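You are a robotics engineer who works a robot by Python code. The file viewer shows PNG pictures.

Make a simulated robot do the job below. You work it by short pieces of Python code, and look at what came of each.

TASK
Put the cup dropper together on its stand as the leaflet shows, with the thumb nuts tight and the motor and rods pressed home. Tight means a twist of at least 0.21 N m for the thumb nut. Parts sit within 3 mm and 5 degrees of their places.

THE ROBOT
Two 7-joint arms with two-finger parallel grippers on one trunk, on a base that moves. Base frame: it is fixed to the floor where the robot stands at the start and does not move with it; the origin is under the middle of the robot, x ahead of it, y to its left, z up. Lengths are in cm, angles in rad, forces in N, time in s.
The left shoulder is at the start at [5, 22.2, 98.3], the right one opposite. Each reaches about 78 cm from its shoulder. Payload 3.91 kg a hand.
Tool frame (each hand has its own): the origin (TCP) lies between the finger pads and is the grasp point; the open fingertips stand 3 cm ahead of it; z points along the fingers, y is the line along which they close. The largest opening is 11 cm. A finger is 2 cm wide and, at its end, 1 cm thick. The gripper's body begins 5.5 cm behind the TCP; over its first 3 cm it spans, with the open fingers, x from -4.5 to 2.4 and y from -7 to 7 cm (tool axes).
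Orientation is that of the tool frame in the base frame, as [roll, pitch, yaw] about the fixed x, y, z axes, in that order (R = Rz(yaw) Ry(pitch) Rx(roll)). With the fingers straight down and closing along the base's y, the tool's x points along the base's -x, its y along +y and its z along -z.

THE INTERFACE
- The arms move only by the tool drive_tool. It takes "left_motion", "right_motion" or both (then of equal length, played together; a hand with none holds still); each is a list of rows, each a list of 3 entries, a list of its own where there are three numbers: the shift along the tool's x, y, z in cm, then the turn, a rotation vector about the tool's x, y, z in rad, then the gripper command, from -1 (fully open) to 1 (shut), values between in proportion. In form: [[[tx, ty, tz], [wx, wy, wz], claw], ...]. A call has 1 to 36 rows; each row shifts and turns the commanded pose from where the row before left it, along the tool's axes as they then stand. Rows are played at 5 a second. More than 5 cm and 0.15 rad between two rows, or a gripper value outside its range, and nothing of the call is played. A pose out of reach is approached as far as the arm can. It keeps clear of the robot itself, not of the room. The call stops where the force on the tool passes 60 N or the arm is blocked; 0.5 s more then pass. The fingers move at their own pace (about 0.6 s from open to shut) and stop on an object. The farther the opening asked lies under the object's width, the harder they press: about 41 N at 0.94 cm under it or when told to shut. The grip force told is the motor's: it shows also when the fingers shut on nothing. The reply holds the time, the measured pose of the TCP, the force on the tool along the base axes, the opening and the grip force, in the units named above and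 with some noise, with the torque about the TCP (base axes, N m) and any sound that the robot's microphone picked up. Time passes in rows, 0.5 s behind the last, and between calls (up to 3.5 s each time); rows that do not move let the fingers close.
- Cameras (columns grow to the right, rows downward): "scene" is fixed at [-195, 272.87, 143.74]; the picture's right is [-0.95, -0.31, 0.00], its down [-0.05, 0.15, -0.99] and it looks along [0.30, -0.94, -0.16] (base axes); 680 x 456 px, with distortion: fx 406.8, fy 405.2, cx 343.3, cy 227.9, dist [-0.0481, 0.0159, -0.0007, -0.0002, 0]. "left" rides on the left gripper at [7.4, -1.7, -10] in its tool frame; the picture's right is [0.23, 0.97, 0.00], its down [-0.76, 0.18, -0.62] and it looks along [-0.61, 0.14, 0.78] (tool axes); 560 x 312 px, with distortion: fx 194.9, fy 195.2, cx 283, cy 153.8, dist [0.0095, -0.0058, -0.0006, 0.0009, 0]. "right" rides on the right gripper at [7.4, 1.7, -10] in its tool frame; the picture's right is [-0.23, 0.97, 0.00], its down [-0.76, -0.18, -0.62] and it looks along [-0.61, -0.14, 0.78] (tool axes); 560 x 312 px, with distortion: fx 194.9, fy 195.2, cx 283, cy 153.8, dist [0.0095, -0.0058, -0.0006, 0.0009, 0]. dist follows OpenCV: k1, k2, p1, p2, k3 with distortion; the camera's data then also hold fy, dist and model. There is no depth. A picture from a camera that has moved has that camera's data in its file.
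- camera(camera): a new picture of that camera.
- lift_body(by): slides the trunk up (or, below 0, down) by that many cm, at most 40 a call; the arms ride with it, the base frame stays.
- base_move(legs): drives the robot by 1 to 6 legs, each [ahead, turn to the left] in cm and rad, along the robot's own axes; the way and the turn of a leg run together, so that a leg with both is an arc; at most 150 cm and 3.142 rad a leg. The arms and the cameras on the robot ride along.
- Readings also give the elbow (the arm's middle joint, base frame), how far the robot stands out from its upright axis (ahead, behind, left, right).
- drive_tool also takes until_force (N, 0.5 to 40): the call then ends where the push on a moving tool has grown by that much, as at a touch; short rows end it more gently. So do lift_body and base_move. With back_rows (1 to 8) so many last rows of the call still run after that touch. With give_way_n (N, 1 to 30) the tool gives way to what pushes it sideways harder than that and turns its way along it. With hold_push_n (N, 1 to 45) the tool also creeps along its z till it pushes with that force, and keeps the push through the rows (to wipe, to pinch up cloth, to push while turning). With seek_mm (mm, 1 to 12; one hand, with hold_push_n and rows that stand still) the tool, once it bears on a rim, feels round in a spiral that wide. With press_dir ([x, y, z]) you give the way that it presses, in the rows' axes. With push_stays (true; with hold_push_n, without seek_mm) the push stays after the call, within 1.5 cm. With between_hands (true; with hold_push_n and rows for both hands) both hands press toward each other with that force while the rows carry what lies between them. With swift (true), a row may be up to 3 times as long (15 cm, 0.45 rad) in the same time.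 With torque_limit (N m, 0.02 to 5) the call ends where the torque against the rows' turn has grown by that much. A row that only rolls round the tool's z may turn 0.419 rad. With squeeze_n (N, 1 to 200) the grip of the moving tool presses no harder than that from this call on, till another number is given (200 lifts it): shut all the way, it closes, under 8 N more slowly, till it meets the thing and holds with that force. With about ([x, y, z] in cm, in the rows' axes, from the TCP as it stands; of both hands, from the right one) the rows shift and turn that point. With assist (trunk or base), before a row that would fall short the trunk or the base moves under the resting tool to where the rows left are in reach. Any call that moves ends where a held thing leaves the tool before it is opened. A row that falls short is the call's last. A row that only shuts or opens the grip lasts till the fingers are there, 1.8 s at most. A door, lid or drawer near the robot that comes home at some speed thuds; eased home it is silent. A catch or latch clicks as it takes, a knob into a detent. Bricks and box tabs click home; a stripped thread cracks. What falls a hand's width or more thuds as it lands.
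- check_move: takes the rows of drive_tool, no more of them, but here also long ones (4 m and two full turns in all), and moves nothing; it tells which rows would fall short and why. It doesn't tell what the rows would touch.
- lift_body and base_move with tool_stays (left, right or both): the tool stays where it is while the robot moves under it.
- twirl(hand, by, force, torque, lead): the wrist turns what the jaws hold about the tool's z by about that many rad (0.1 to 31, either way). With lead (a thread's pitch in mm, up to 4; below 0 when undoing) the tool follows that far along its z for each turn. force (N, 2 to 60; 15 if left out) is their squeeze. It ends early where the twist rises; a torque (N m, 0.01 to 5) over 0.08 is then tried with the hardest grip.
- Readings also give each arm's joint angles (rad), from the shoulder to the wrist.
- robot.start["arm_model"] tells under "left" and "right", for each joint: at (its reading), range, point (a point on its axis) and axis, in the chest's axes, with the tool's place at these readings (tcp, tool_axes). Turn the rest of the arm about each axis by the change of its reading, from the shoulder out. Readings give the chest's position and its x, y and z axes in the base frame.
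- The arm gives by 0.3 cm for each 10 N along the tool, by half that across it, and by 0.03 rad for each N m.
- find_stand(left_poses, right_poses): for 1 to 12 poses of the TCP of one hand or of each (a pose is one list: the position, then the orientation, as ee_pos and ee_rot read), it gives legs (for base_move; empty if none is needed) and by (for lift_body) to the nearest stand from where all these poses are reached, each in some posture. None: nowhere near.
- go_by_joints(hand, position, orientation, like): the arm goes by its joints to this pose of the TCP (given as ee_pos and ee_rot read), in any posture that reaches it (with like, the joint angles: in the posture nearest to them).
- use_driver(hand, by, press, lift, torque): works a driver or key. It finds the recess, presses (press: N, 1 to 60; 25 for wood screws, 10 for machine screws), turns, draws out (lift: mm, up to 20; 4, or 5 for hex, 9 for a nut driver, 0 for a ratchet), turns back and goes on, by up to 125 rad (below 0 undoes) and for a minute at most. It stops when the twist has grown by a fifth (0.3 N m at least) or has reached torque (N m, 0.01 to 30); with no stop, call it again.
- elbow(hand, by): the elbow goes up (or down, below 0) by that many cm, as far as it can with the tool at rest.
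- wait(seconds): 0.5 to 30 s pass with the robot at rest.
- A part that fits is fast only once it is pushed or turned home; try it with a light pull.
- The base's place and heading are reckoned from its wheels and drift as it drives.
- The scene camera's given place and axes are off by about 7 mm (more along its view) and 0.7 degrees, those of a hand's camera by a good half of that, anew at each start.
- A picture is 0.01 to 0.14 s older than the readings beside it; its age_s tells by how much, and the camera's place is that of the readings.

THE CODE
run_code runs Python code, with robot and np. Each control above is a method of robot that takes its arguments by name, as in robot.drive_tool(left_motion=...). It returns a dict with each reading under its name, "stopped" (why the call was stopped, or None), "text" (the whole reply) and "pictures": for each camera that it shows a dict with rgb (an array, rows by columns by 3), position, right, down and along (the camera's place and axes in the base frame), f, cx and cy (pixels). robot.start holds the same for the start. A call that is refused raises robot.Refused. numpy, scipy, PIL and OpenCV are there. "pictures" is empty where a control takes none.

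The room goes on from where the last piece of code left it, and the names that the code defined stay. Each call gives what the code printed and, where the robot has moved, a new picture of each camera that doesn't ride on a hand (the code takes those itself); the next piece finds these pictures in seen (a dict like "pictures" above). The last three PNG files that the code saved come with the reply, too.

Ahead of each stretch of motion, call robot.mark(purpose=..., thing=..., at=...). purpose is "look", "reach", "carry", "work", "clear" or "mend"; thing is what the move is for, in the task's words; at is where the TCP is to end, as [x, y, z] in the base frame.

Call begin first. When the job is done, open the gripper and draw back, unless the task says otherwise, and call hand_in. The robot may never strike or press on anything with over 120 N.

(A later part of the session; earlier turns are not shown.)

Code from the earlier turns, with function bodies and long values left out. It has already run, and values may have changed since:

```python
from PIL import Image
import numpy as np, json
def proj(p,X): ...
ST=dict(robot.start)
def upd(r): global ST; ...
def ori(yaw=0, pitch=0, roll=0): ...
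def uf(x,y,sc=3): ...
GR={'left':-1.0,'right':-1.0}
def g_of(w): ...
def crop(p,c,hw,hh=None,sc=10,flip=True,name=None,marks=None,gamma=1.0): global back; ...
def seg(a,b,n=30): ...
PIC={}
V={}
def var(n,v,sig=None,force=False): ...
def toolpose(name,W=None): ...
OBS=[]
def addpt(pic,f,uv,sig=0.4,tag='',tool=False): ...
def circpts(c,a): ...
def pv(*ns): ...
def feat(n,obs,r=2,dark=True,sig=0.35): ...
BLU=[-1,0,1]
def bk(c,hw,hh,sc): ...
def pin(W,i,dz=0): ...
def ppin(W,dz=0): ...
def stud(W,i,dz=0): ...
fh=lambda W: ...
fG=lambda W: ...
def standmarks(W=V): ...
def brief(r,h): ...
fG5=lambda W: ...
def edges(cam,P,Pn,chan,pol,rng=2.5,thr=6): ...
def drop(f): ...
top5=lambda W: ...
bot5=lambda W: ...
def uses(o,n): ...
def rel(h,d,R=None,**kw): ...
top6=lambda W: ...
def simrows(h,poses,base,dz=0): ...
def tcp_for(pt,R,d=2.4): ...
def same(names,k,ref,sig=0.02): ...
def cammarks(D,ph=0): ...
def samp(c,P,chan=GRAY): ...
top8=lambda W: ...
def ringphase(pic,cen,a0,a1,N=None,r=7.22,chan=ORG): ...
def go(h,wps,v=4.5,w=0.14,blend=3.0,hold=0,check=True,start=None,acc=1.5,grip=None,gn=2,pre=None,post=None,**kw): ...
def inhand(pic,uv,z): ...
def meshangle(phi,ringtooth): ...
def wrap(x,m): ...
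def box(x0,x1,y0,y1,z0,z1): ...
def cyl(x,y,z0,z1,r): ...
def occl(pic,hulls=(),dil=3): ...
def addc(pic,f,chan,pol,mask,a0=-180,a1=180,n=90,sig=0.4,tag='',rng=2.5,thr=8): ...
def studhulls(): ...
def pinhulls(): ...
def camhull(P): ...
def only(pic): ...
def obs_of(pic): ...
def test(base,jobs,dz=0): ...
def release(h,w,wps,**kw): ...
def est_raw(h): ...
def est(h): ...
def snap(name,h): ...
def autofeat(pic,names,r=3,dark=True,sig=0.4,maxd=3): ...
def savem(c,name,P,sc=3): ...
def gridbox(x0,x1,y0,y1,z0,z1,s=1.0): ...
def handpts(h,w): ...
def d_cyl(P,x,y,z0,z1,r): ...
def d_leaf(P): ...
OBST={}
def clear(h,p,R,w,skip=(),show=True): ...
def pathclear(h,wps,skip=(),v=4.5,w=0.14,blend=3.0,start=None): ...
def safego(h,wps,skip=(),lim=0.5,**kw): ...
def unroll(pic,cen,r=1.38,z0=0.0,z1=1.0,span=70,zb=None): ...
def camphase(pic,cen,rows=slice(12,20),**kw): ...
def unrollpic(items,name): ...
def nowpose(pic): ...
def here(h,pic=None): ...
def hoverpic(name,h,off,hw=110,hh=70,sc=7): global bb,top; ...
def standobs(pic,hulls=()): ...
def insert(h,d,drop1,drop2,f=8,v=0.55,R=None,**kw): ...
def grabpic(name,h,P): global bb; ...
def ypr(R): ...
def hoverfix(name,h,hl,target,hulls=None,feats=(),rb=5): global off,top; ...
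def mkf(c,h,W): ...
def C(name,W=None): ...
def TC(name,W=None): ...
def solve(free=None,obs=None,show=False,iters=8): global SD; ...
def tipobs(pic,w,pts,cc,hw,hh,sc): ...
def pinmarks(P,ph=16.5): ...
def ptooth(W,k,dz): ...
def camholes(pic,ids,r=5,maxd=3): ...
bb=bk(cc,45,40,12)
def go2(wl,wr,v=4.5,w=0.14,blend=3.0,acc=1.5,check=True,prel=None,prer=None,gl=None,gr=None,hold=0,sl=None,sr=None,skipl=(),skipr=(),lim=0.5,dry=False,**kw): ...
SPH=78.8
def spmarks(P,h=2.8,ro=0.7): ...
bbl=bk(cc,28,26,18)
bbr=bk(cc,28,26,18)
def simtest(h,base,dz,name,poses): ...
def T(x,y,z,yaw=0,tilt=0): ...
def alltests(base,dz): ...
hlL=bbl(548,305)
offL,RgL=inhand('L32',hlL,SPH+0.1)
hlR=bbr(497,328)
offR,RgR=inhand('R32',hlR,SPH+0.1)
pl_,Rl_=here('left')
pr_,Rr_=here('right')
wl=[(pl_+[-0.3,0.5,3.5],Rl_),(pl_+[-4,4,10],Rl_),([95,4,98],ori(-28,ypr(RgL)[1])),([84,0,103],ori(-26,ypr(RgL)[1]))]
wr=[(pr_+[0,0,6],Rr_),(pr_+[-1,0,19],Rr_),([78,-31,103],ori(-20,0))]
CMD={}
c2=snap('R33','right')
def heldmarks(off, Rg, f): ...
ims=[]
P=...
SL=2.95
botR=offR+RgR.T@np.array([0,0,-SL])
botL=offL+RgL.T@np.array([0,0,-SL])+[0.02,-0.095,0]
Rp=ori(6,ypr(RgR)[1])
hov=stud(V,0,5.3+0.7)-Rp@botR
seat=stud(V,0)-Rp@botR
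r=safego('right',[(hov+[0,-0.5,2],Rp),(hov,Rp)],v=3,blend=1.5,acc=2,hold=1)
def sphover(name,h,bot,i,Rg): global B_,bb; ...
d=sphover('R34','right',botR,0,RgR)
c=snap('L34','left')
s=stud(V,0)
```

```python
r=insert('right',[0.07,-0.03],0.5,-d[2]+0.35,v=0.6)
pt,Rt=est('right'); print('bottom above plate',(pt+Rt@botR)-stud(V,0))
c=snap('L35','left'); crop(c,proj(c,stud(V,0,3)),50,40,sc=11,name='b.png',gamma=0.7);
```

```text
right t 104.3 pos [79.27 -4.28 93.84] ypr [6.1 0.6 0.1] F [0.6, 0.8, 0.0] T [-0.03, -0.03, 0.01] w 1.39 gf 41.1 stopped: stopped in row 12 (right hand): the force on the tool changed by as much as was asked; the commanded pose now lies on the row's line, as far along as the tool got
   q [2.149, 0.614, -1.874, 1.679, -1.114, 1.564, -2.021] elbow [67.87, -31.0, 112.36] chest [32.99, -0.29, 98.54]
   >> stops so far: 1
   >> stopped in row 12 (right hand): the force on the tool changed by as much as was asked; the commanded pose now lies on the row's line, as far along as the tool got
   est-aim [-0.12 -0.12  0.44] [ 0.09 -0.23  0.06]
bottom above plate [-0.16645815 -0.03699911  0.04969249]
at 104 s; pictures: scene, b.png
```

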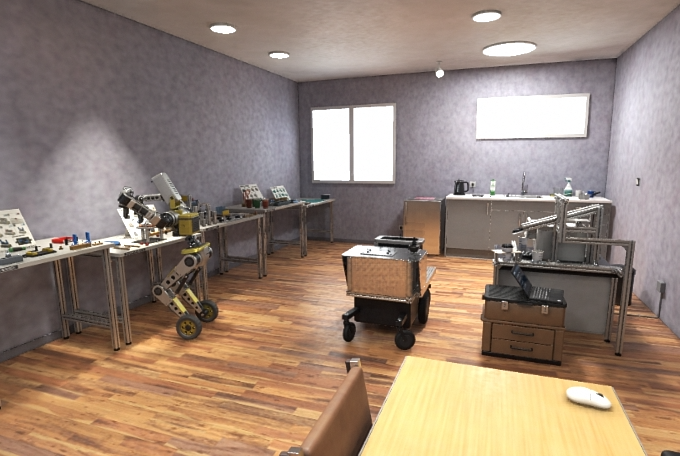

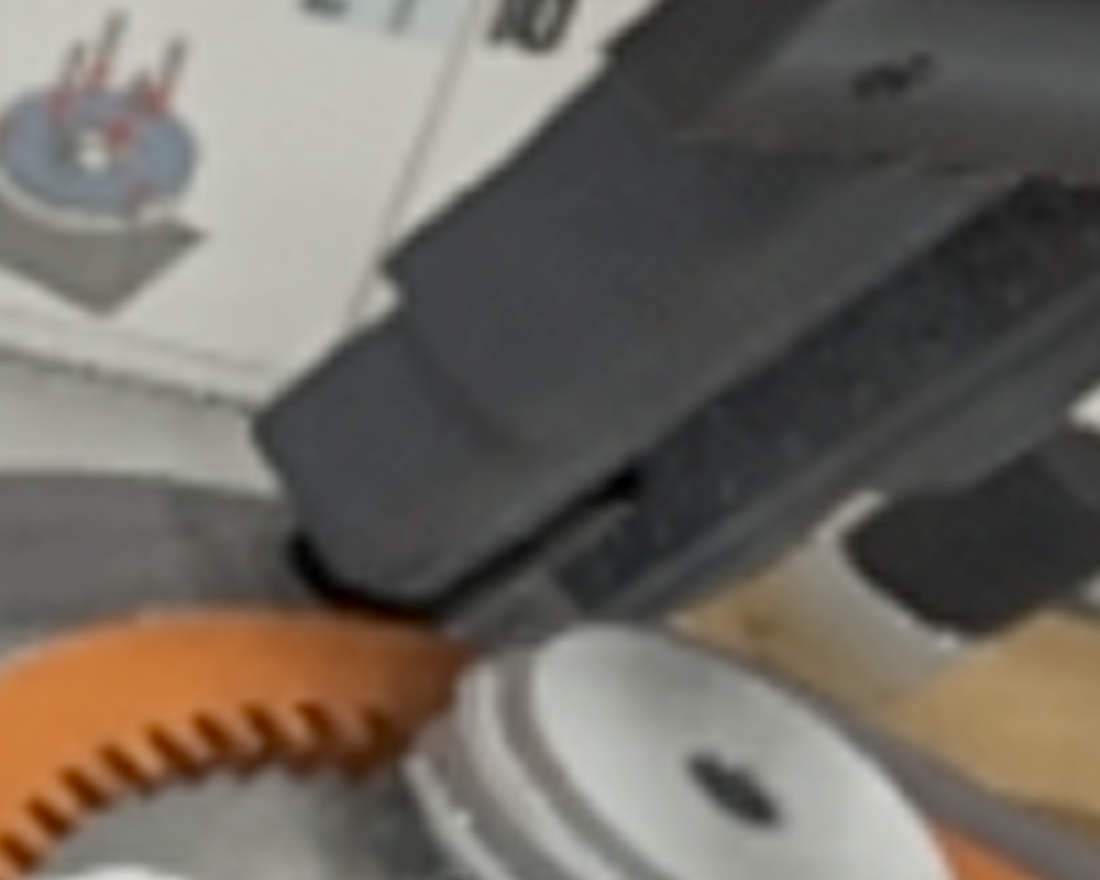

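```python
OBST['spA']=(*stud(V,0)[:2],89,92.4,.7); OBST['sp3']=(*V['sp3'][:2],75,78.9,.7)
for k in range(4): OBST['rod%d'%k]=(88.65-0.3*k,-28.0-5.8*k,75,92,0.55)
pr_,Rr_=est('right'); o=g_of(2.6); GR['right']=o
Rr=ori(-4,0); tr=tcp_for([*V['sp3'][:2],SPH-1.45],Rr,3)
wr=[(pr_+[0,0,6],Rr_),(pr_+[0,-8,7],Rr_,g_of(3.4)),(tr+[-1,3,19],Rr),(tr+[-0.3,0,11],Rr),(tr+[0,0,3],Rr,g_of(3.4)),(tr,Rr,g_of(3.2))]
Rp=ori(15,ypr(RgL)[1]); hov=stud(V,1,5.3+0.7)-Rp@botL; seat=stud(V,1)-Rp@botL; print(clear('left',seat,Rp,2.4))
wl=[(hov+[0.5,2,2.5],Rp),(hov+[0,0,1.5],Rp),(hov,Rp)]
robot.mark(purpose='carry',thing='spacer',at=seat.tolist())
r=go2(wl,wr,blend=2.0,acc=2.5,prer=[[[0,0,0],[0,0,0],o]]*2,gr=1.0,sr=(pr_,Rr_),skipr=('spA',))
c=snap('R36','right'); P=V['sp3']; cc=proj(c,P-[0,0,1]); crop(c,cc,28,26,sc=18,name='b.png',marks=[proj(c,spmarks(np.r_[P[:2],SPH+.1],SL))],gamma=0.45); bbr=bk(cc,28,26,18)
d=sphover('L36','left',botL,1,RgL)
```

```text
[(0.04, 'camA'), (0.72, 'stud1'), (1.08, 'plate'), (2.88, 'camB')]
left clear [(1.73, 'stud1'), (4.76, 'camA'), (6.01, 'camB'), (7.08, 'plate')]
right clear [(0.82, 'camE'), (0.88, 'stud0'), (0.9, 'sp3'), (1.59, 'rod1'), (1.65, 'table')]
hands apart 23.7 rows 19
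left t 108.7 pos [65.28  4.94 99.63] ypr [14.9 10.8 -0.1] F [0.7, -0.8, -1.2] T [0.02, -0.01, -0.02] w 1.38 gf 40.9 stopped: None
   q [2.44, 0.187, -1.751, 1.791, -0.92, 1.415, -1.63] elbow [50.77, 30.77, 120.93] chest [32.99, -0.29, 98.53]
   >> stops so far: 1
   est-aim [0.01 0.04 0.07] [-0.05  0.04 -0.07]
right t 108.7 pos [ 81.29 -35.67  80.52] ypr [-4.2 -0.5 -0.4] F [-1.0, -0.4, 0.3] T [0.0, 0.03, 0.01] w 1.43 gf 41.0 stopped: None
   q [2.03, 1.433, -2.049, 1.723, -1.515, 1.55, -2.56] elbow [55.67, -47.93, 100.16] chest [32.99, -0.29, 98.53]
   >> stops so far: 1
   est-aim [ 0.04 -0.09  0.17] [-0.38  0.51 -0.07]
edges 21 34 13
  cam 0 [ 0.7 -0.1]  cam 1 [0.3 0.2]  cam 2 [1.1 0.3]  cam 3 [1.  1.3]  cam 4 [ 0.8 -0. ]
   lh0 [ 0.1 -0.1]   nutA [0.5 0.3]   nutB [0.6 0.1]
need [-0.02  0.03] over stud 0.78 pose-cmd [ 0.02 -0.02  0.08] [14.9 10.8 -0.1]
at 109 s; pictures: scene, b.png, a.png
```

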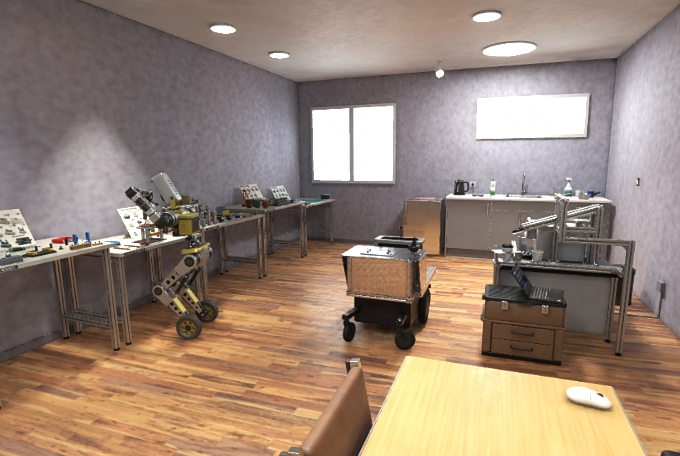

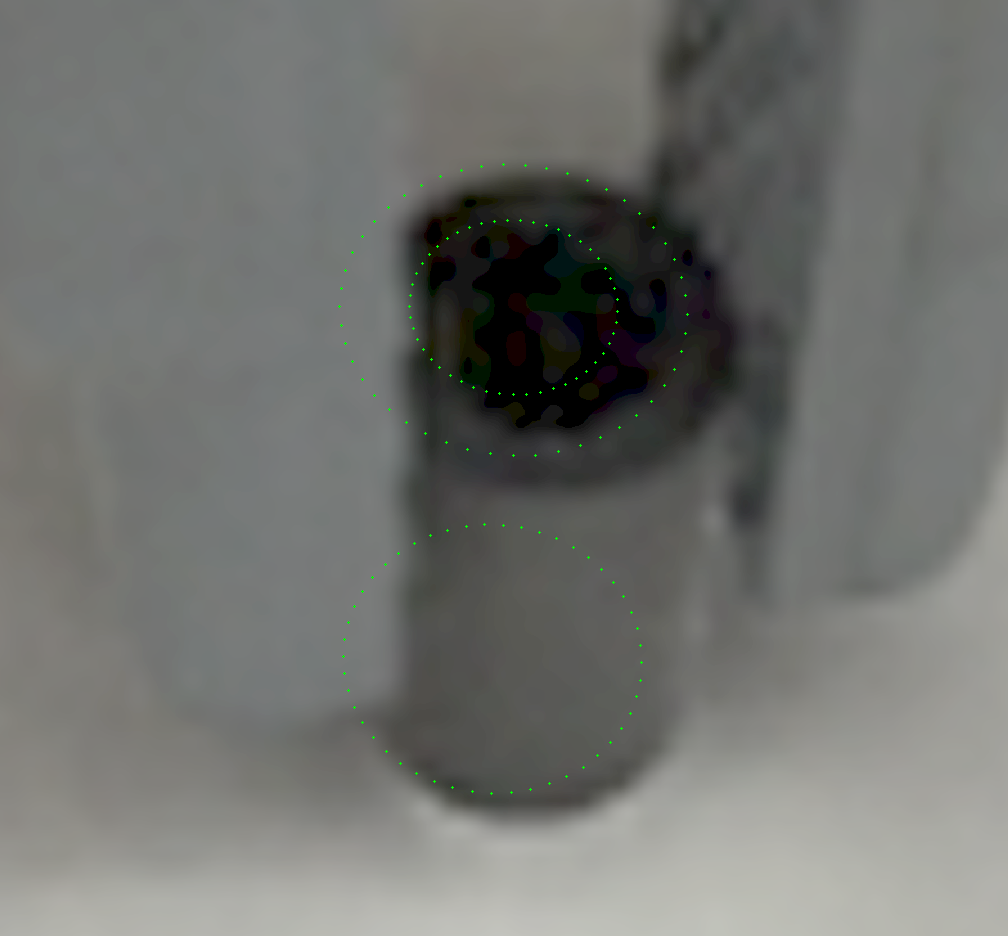

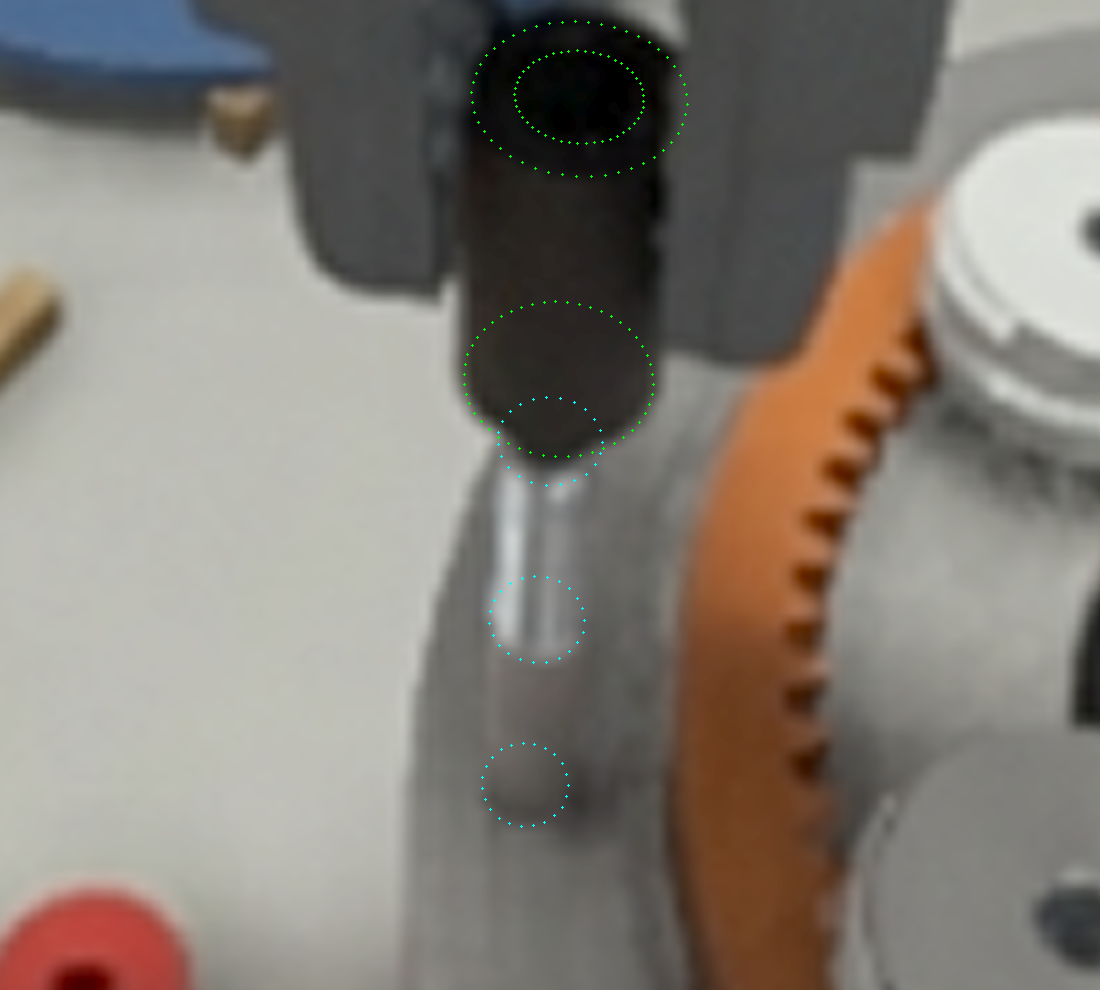

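```python
hlR=bbr(553,333); offR,RgR=inhand('R36',hlR,SPH+0.1); botR=offR+RgR.T@np.array([0,0,-SL]); print(offR,botR); del OBST['sp3']
r=insert('left',[-0.01,0.02],0.5,-d[2]+0.35,v=0.6)
pt,Rt=est('left'); print('bottom above plate',(pt+Rt@botL)-stud(V,1))
c=snap('L37','left'); crop(c,proj(c,stud(V,1,2)),60,45,sc=11,name='b.png',gamma=0.7);
```

```text
[ 0.20314082 -0.01915771  1.62627207] [1.78488465e-01 1.99294378e-03 4.57609323e+00]
left t 110.0 pos [65.36  4.96 99.  ] ypr [14.9 10.9 -0.1] F [0.4, -0.3, 0.4] T [0.0, -0.01, -0.01] w 1.38 gf 41.0 stopped: stopped in row 4 (left hand): the force on the tool changed by as much as was asked; the commanded pose now lies on the row's line, as far along as the tool got
   q [2.428, 0.19, -1.756, 1.806, -0.937, 1.403, -1.62] elbow [50.9, 30.92, 120.76] chest [32.99, -0.29, 98.53]
   >> stops so far: 1
   >> stopped in row 4 (left hand): the force on the tool changed by as much as was asked; the commanded pose now lies on the row's line, as far along as the tool got
   est-aim [0.06 0.07 5.71] [ 0.07 -0.08  0.  ]
bottom above plate [0.06346294 0.10264134 5.34987192]
at 110 s; pictures: scene, b.png
```

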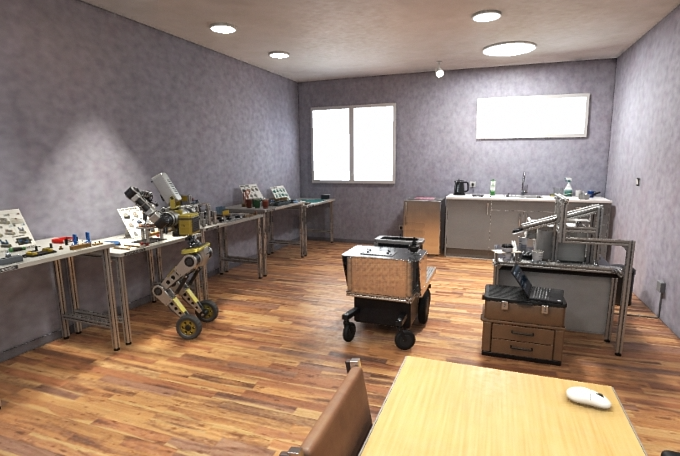

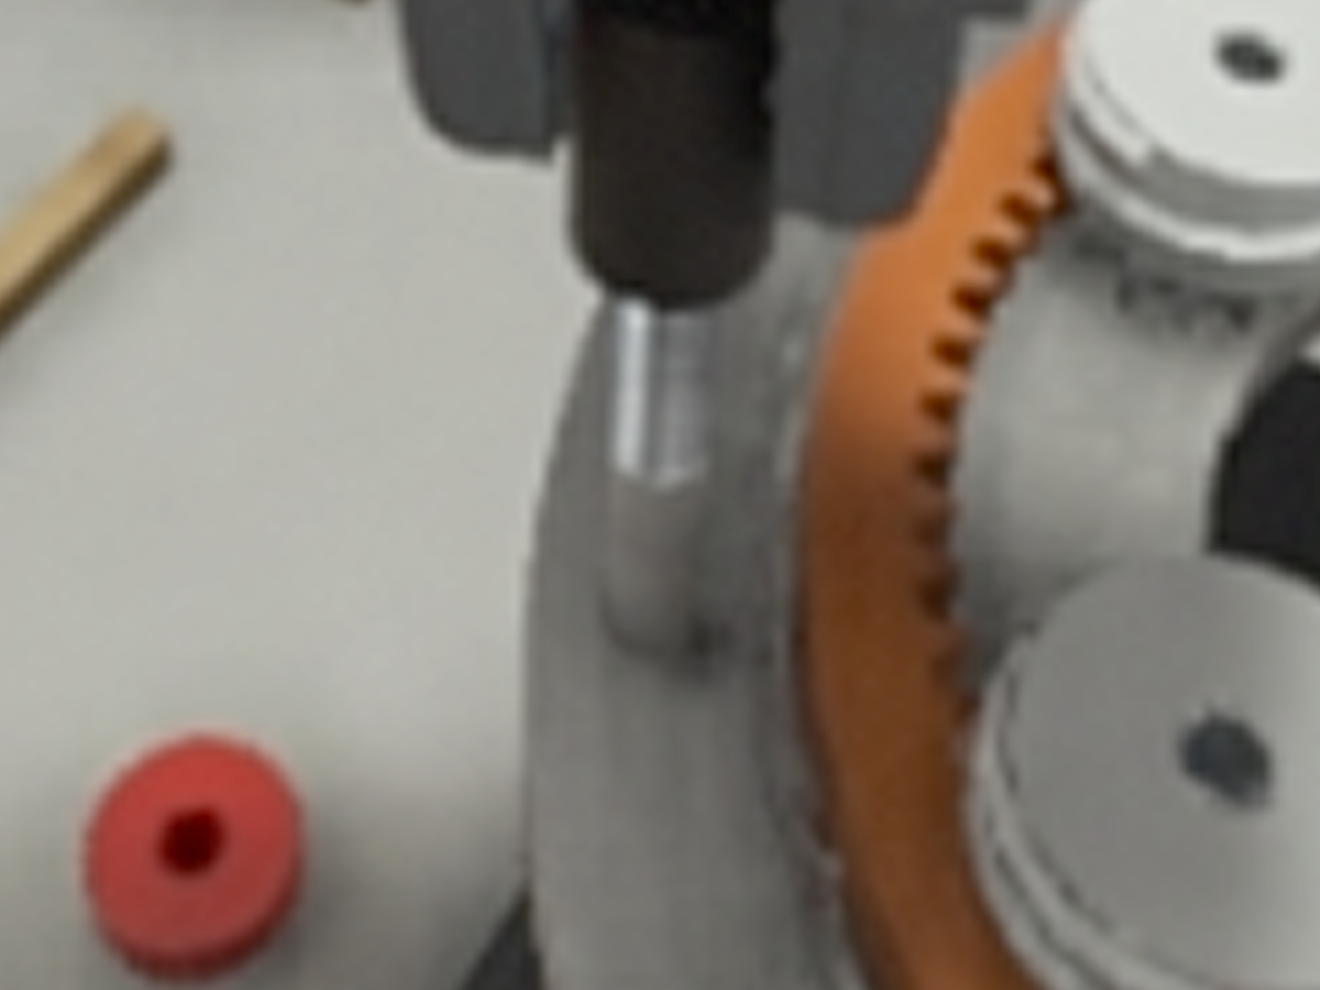

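```python
name='L37'; pt,Rt=toolpose(name); B_=pt+Rt@botL
standobs(name,[cyl(B_[0],B_[1],B_[2],B_[2]+3,0.75),camhull(ppin(V,2.8))]); camholes(name,range(5)); autofeat(name,['lh0','lh1','nutA','nutB'],r=4,maxd=2); solve()
c=C(name); pt,Rt=toolpose(name); B_=pt+Rt@botL; s=stud(V,1); print(B_-s); aa=np.linspace(0,2*np.pi,24); cc=proj(c,B_-[0,0,1])
crop(c,cc,25,42,sc=14,name='a.png',marks=[proj(c,spmarks(B_+[0,0,SL],SL)),(proj(c,np.vstack([circpts([*s,.4],aa),circpts([s[0],s[1],s[2]+5.3,.4],aa),circpts([s[0],s[1],s[2]+2.9,.4],aa)])),(0,255,255))],gamma=0.55)
ims=[]
for n in('L5','L6','L7','L10','L11','L29'):
    c=C(n); P=np.vstack([circpts([s[0],s[1],s[2]+V['hstud'][0],.4],aa),circpts([*s,.4],aa)]); ims.append(crop(c,proj(c,s+[0,0,4.6]),20,22,sc=10,marks=[proj(c,P)],gamma=0.8))
Image.fromarray(np.vstack([np.hstack(ims[:3]),np.hstack(ims[3:])])).save('b.png')
```

```text
edges 21 32 14
  cam 0 [ 0.4 -0.3]  cam 1 [-0.  -0.3]  cam 2 [ 1.1 -0.1]  cam 3 [0.5 0.3]  cam 4 [ 0.2 -0.7]
   lh0 [ 0.1 -0.1]   nutA [0.3 0.1]   nutB [ 0.3 -0.5]
[0.09339738 0.07809653 5.37320791]
at 110 s; pictures: a.png, b.png
```

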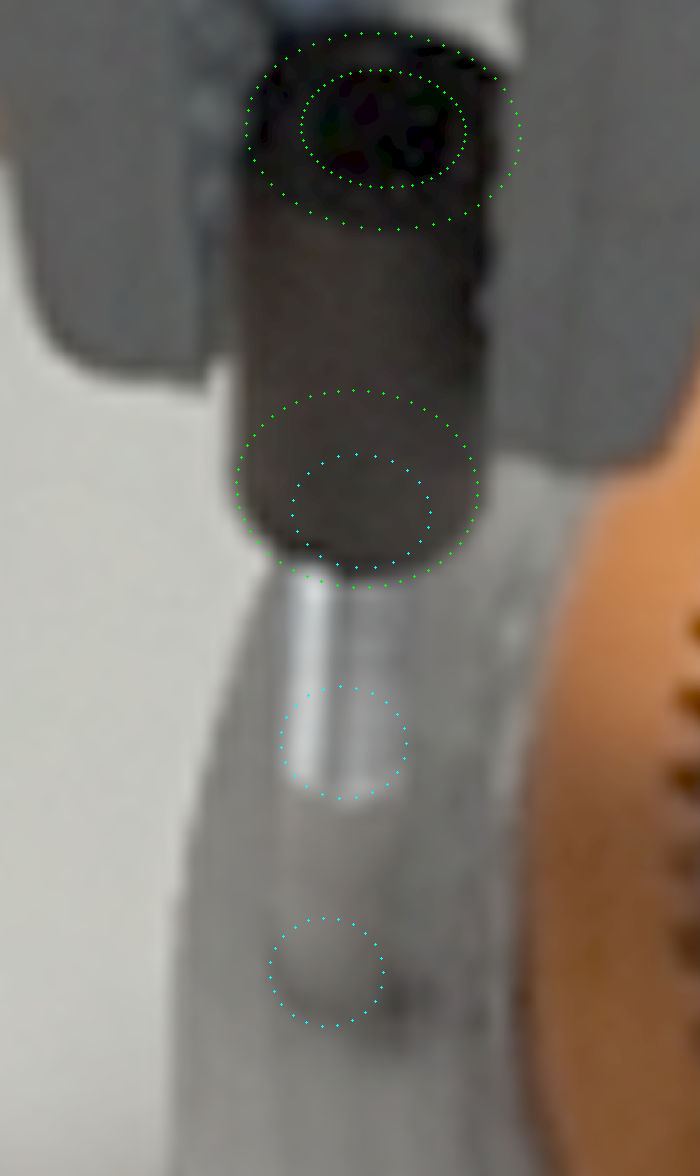

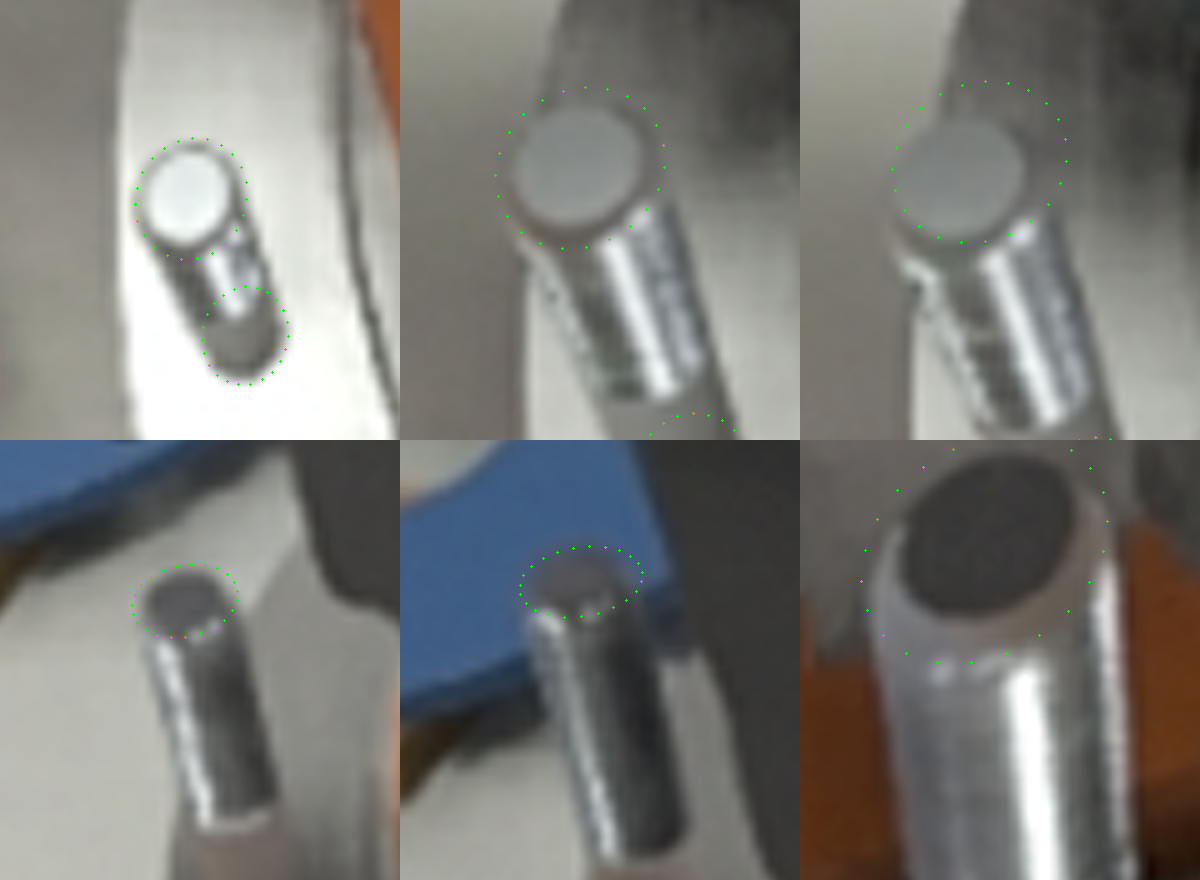

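```python
robot.mark(purpose='mend',thing='spacer',at=seat.tolist())
p,R=est('left'); dd=np.array([-0.15,-0.08,0])
r=go('left',[(p+dd+[0,0,0.08],R),(p+dd+[0,0,-0.2],R),(p+dd+[0,0,-5.7],R)],v=0.5,blend=0.03,start=(p,R),until_force=8,acc=0.5,pre=None)
pt,Rt=est('left'); print('bottom above plate',(pt+Rt@botL)-stud(V,1))
c=snap('L38','left'); crop(c,proj(c,stud(V,1,2)),60,45,sc=11,name='b.png',gamma=0.7);
```

```text
left t 113.5 pos [65.17  4.81 93.72] ypr [14.9 10.8 -0.1] F [-0.6, 0.9, 0.0] T [0.01, 0.0, -0.01] w 1.38 gf 40.6 stopped: stopped in row 13 (left hand): the force on the tool changed by as much as was asked; the commanded pose now lies on the row's line, as far along as the tool got
   q [2.37, 0.168, -1.824, 1.915, -1.026, 1.272, -1.532] elbow [52.27, 30.46, 119.59] chest [32.98, -0.36, 98.53]
   >> stops so far: 1
   >> stopped in row 13 (left hand): the force on the tool changed by as much as was asked; the commanded pose now lies on the row's line, as far along as the tool got
   est-aim [-0.07 -0.13  0.39] [-0.06  0.07 -0.01]
bottom above plate [-0.14969272 -0.11700057  0.04629029]
at 113 s; pictures: scene, b.png
```

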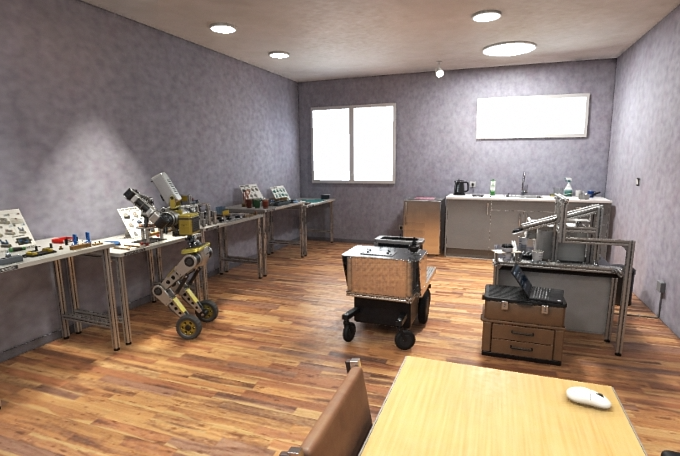

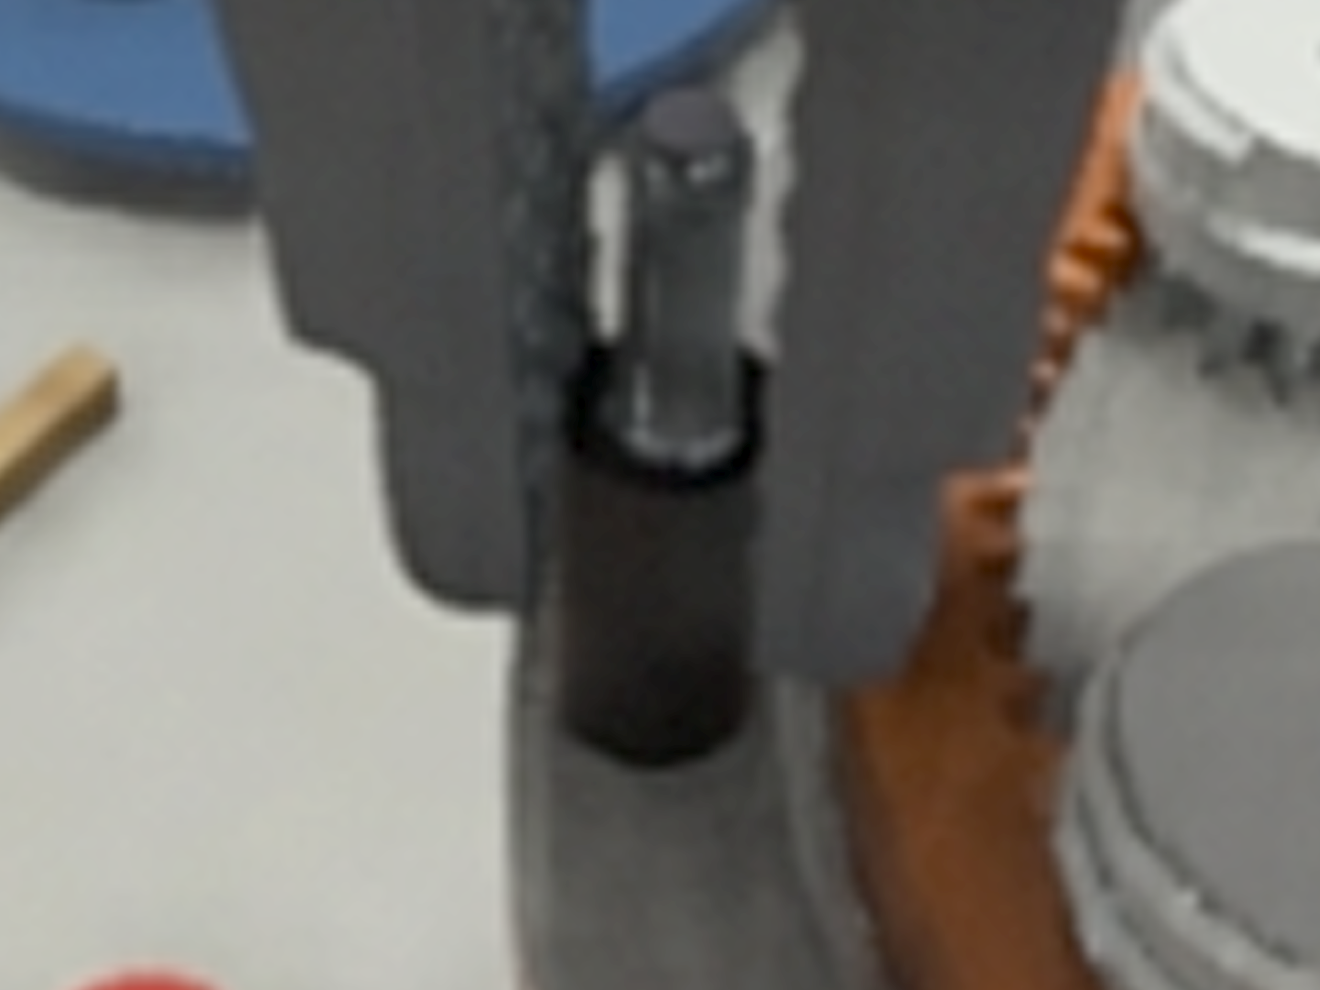

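```python
pv('lh0','lh1','lh2','lr0','lr1','lr2','lr3','zlid')
H=np.array([V[n] for n in('lh2','lh0','lh1')]); cen=H.mean(0); print(cen,np.linalg.norm(H[:,:2]-cen[:2],axis=1),np.degrees(np.arctan2(*(H-cen)[:,[1,0]].T)))
H=np.array([V[n] for n in('lr3','lr0','lr1','lr2')]); print(H.mean(0),np.linalg.norm(H[:,:2]-cen[:2],axis=1),np.degrees(np.arctan2(*(H-cen)[:,[1,0]].T)))
var('Lid',[cen[0],cen[1],cen[2],-0.045]); var('Rlo',10.8); var('Rli',4.5); var('hlid',1.0); var('rrod',5.3)
def lpt(W,r,deg,dz=0,k='Lid'): S=W[k]; a_=S[3]+np.radians(deg); return np.array([S[0]+r*np.cos(a_),S[1]+r*np.sin(a_),S[2]+dz])
for n,dg in(('lh2',0),('lh0',120),('lh1',240)): OBS.append(dict(k='g',pic=None,tool=False,f=lambda W,cam,n=n,dg=dg:(W[n]-lpt(W,W['rstud'][0],dg))/0.03*0.4,sig=0.4,tag='lid'+n))
for n,dg in(('lr3',45),('lr0',135),('lr1',225),('lr2',315)): OBS.append(dict(k='g',pic=None,tool=False,f=lambda W,cam,n=n,dg=dg:(W[n]-lpt(W,W['rrod'][0],dg))/0.03*0.4,sig=0.4,tag='lid'+n))
fLo=lambda W:[*W['Lid'][:3],W['Rlo'][0]]; fLi=lambda W:[*W['Lid'][:3],W['Rli'][0]]; fLb=lambda W:[W['Lid'][0],W['Lid'][1],W['Lid'][2]-W['hlid'][0],W['Rlo'][0]]; fLib=lambda W:[W['Lid'][0],W['Lid'][1],W['Lid'][2]-W['hlid'][0],W['Rli'][0]]
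def lidobs(pic,fo=fLo,fi=fLi,hulls=(),rng=3):
    c=C(pic); m=occl(pic,hulls); L=fo(V); cp=c['position']; dd=np.hypot(cp[0]-L[0],cp[1]-L[1]); a0=np.degrees(np.arctan2(cp[1]-L[1],cp[0]-L[0])); hw=np.degrees(np.arccos(min(1,10.8/dd))); hi=np.degrees(np.arccos(min(1,4.5/dd)))
    n1=len(addc(pic,fo,BLU,-1,m,a0+hw+3,a0+360-hw-3,tag='lidout',thr=12,rng=rng)); n2=len(addc(pic,fi,BLU,1,m,a0-hi+5,a0+hi-5,n=30,tag='lidin',thr=12,rng=rng)) if hi>10 else 0
    print(pic,n1,n2)
for pic in('L1','L13','R33','L12'): lidobs(pic)
solve(show=1.3); pv('Lid','Rlo','Rli','rrod','rstud'); print(np.degrees(V['Lid'][3]),np.degrees(V['S'][3]))
def lidmarks(k='Lid'):
    L=V[k]; aa=np.linspace(0,2*np.pi,240); h=V['hlid'][0]
    return np.vstack([circpts([*L[:3],V['Rlo'][0]],aa),circpts([*L[:3],V['Rli'][0]],aa[::2]),circpts([L[0],L[1],L[2]-h,V['Rlo'][0]],aa),circpts([L[0],L[1],L[2]-h,V['Rli'][0]],aa[::2])])
c=C('L8'); crop(c,uf(340,690),115,85,sc=7,name='a.png',marks=[proj(c,lidmarks())],gamma=0.7)
c=C('R33'); crop(c,uf(220,690),75,70,sc=9,name='b.png',marks=[proj(c,lidmarks())],gamma=0.7);
```

```text
lh0 [85.22 33.85 78.35] +- [0.06 0.07 0.08]
lh1 [84.42 17.06 78.35] +- [0.05 0.04 0.08]
lh2 [99.35 24.78 78.36] +- [0.08 0.07 0.08]
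lr0 [86.09 29.13 78.35] +- [0.06 0.07 0.08]
lr1 [85.77 21.67 78.35] +- [0.05 0.05 0.08]
lr2 [93.22 21.3  78.35] +- [0.06 0.06 0.08]
lr3 [93.54 28.76 78.35] +- [0.06 0.07 0.08]
zlid [78.35] +- [0.07]
[89.66040003 25.22769934 78.35226764] [9.69619774 9.69720652 9.70545583] [  -2.67006118  117.27020458 -122.69477242]
[89.65614626 25.21678832 78.35148415] [5.24529389 5.28914084 5.26591342 5.29817709] [  42.31946869  132.43135748 -137.55235811  -47.79981084]
Traceback (most recent call last):
  File "code82", line 14, in <module>
    for pic in('L1','L13','R33','L12'): lidobs(pic)
                                        ~~~~~~^^^^^
  File "code82", line 11, in lidobs
    c=C(pic); m=occl(pic,hulls); L=fo(V); cp=c['position']; dd=np.hypot(cp[0]-L[0],cp[1]-L[1]); a0=np.degrees(np.arctan2(cp[1]-L[1],cp[0]-L[0])); hw=np.degrees(np.arccos(min(1,10.8/dd))); hi=np.degrees(np.arccos(min(1,4.5/dd)))
                ~~~~^^^^^^^^^^^
  File "code36", line 10, in occl
    w=e['w']/2; tc=TC(pic)
      ~^^^^^
KeyError: 'w'
at 113 s; pictures: none, as the robot has not moved
```

```python
import inspect
for n in PIC:
    if 'w' not in PIC[n]: PIC[n]['w']=10.96
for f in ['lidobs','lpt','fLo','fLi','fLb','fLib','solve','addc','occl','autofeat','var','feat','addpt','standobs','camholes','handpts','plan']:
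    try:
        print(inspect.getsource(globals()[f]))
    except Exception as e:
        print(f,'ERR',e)
print(list(PIC.keys()))
print({k:np.round(V[k],2) for k in V if not k.startswith('pic_')})
```

```text
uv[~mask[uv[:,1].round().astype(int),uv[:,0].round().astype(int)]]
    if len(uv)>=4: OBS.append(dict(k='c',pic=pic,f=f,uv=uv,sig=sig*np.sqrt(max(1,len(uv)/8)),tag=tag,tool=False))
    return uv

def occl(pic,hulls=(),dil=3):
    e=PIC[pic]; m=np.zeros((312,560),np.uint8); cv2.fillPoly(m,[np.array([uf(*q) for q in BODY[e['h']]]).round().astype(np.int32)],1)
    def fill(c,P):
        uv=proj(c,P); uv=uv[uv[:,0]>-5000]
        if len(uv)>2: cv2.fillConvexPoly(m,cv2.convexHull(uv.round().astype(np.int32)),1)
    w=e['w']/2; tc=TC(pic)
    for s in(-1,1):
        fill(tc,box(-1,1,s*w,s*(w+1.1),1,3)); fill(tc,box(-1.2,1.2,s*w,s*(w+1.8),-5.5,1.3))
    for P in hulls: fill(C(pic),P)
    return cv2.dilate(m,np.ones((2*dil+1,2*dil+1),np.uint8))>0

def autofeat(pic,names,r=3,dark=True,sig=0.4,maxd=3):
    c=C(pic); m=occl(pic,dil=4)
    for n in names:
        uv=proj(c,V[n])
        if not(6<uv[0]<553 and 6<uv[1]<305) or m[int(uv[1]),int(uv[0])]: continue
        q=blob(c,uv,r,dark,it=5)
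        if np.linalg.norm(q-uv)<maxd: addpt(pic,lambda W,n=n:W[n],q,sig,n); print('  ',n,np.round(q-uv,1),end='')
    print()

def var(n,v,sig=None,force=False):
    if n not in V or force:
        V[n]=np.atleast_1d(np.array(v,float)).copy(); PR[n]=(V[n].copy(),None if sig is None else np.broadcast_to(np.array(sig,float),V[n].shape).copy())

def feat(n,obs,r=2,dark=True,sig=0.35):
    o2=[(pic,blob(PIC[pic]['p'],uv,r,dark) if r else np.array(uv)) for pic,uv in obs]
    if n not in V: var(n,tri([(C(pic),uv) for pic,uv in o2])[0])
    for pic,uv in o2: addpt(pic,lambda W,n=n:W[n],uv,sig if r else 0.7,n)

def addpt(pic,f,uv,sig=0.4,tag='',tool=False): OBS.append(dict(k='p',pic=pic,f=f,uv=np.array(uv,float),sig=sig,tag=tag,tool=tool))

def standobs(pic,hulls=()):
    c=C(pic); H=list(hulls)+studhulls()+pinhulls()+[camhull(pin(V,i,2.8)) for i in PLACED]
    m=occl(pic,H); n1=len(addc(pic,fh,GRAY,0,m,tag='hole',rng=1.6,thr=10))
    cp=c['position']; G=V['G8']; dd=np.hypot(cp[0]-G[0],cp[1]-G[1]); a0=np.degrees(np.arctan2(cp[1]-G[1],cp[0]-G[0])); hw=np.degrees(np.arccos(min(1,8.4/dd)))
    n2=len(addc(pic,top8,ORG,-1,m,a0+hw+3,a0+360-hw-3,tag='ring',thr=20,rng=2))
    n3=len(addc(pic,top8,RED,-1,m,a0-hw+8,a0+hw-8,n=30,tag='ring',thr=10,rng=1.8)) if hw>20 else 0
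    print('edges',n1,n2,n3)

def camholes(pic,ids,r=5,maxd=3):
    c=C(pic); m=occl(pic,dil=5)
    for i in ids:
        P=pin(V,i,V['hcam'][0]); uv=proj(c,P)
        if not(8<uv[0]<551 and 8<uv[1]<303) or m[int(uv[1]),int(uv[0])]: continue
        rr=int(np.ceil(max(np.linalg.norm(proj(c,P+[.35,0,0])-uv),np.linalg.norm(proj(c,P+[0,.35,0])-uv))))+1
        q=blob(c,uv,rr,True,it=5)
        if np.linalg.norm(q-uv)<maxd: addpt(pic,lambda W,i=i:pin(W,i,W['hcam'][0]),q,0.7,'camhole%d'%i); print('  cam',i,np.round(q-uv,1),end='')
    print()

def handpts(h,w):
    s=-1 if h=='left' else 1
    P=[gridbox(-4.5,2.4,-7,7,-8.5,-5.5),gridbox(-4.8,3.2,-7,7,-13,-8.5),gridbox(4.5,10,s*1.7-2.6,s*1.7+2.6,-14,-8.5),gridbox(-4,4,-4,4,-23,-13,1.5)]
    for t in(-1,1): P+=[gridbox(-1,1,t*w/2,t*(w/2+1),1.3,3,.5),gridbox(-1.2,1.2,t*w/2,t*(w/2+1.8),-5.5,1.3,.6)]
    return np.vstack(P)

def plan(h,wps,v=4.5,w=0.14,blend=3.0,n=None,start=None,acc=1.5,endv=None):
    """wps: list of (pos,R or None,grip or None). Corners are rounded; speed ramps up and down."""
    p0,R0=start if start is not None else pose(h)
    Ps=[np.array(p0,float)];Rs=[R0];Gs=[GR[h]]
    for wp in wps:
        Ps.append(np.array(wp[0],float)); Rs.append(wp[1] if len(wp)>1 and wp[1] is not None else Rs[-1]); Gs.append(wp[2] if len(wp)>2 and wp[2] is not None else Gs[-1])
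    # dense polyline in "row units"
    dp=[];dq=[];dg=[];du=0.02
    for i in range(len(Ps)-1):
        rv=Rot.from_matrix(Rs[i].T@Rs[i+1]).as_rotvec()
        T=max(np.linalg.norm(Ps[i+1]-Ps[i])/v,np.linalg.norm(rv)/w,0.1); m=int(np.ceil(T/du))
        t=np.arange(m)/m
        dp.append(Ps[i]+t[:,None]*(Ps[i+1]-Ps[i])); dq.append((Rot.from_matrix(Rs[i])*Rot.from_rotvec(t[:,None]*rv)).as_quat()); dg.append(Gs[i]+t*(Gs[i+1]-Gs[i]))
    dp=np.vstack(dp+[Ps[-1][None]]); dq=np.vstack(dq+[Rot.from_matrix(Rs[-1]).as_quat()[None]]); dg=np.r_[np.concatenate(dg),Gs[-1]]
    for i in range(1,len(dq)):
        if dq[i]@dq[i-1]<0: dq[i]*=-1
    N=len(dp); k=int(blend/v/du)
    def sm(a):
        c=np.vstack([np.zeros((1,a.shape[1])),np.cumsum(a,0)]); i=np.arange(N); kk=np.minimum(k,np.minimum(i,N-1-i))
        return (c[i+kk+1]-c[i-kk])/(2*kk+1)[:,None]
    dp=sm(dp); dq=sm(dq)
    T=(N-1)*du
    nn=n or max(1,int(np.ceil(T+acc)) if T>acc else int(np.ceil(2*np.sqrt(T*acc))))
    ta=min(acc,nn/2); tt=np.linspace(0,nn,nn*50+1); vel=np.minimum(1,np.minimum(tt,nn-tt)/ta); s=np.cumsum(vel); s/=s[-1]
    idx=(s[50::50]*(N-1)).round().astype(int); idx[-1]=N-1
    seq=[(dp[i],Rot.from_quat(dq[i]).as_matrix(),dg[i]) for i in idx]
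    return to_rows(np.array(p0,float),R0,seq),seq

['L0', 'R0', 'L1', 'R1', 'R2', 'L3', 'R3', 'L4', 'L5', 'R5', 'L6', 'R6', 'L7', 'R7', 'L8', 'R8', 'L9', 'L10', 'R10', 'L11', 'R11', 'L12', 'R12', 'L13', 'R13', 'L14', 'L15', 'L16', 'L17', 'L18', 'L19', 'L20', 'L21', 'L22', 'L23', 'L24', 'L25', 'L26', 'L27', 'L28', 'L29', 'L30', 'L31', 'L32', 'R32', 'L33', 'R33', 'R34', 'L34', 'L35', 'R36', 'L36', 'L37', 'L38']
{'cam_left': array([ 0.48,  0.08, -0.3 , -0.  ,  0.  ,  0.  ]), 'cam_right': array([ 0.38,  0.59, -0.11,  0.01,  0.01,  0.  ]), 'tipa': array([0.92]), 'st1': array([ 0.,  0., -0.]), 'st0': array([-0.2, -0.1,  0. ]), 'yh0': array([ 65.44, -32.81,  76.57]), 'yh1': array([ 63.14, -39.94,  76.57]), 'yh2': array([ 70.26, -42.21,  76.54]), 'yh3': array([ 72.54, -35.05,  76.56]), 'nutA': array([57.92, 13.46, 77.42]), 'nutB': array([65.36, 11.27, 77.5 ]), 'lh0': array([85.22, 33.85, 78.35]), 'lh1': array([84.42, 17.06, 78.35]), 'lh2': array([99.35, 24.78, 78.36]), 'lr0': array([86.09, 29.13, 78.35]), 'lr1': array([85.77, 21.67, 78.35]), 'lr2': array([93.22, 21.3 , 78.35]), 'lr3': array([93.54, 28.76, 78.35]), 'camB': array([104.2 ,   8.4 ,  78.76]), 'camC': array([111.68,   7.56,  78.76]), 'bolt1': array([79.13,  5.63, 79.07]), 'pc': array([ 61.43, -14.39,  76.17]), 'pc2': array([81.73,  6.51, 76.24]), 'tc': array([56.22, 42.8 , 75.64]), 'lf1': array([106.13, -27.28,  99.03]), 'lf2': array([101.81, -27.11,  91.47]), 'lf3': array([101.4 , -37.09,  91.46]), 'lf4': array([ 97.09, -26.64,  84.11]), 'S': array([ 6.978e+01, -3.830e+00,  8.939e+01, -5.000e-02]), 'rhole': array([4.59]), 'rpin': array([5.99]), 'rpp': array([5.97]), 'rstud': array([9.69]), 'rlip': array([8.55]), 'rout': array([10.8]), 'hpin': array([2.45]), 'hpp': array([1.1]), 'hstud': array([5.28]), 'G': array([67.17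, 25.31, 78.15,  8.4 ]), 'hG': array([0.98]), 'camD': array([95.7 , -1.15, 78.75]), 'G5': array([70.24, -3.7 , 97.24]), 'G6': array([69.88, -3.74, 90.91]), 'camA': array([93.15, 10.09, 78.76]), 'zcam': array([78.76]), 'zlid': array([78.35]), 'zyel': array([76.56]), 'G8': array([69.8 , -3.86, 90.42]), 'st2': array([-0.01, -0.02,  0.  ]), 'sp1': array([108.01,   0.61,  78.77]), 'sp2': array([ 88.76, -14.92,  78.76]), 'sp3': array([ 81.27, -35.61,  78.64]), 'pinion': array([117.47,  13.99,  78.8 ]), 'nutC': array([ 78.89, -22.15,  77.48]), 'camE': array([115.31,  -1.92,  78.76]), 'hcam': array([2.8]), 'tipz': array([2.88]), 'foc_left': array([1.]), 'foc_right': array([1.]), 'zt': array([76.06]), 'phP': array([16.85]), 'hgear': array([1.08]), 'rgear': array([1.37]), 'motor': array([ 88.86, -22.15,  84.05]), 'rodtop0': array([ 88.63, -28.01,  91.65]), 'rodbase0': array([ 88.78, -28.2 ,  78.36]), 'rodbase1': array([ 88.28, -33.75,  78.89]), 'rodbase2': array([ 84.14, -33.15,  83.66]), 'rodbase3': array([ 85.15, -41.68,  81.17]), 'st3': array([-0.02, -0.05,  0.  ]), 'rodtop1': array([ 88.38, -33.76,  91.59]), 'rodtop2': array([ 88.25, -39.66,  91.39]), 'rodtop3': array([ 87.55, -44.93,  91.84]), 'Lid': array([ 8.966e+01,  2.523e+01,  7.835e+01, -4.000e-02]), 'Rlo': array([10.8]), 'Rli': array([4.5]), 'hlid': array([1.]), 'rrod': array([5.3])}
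at 113 s; pictures: none, as the robot has not moved
```

```python
for n in ['L8','L13','R33','L12','L1']:
    try: lidobs(n)
    except Exception as e: print(n,e)
solve()
print({k:np.round(V[k],3) for k in ['Lid','Rlo','Rli','hlid','rrod']})
def lidmarks(L,c):
    W=dict(V); W['Lid']=np.array(L); aa=np.linspace(0,2*np.pi,90)
    P=[circpts(fLo(W),aa),circpts(fLi(W),aa[::2])]
    Q=[circpts(fLb(W),aa),circpts(fLib(W),aa[::2])]
    Hh=[lpt(W,V['rstud'][0],d) for d in(0,120,240)]+[lpt(W,V['rrod'][0],d) for d in(45,135,225,315)]+[lpt(W,V['rpp'][0],180)]
    return [proj(c,np.vstack(P)),(proj(c,np.vstack(Q)),(255,255,0)),(proj(c,np.array(Hh)),(255,0,0))]
for n,fn in (('L8','a.png'),('L13','b.png'),('L12','c.png')):
    c=C(n); cc=proj(c,V['Lid'][:3]); print(n,cc,np.round(c['position'],1)); crop(c,cc,80,60,sc=7,name=fn,marks=lidmarks(V['Lid'],c),gamma=0.8)
```

```text
L8 40 26
L13 62 23
R33 63 28
L12 36 20
L1 90 30
{'Lid': array([ 8.9660e+01,  2.5205e+01,  7.8356e+01, -4.7000e-02]), 'Rlo': array([10.736]), 'Rli': array([4.596]), 'hlid': array([1.]), 'rrod': array([5.277])}
L8 [466.10228173  79.05680545] [83.1 10.2 94.4]
L13 [370.04842133 107.86986489] [ 73.9   8.7 112.2]
L12 [294.29971712 160.91995428] [ 62.3  16.1 112.3]
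at 113 s; pictures: a.png, b.png, c.png
```

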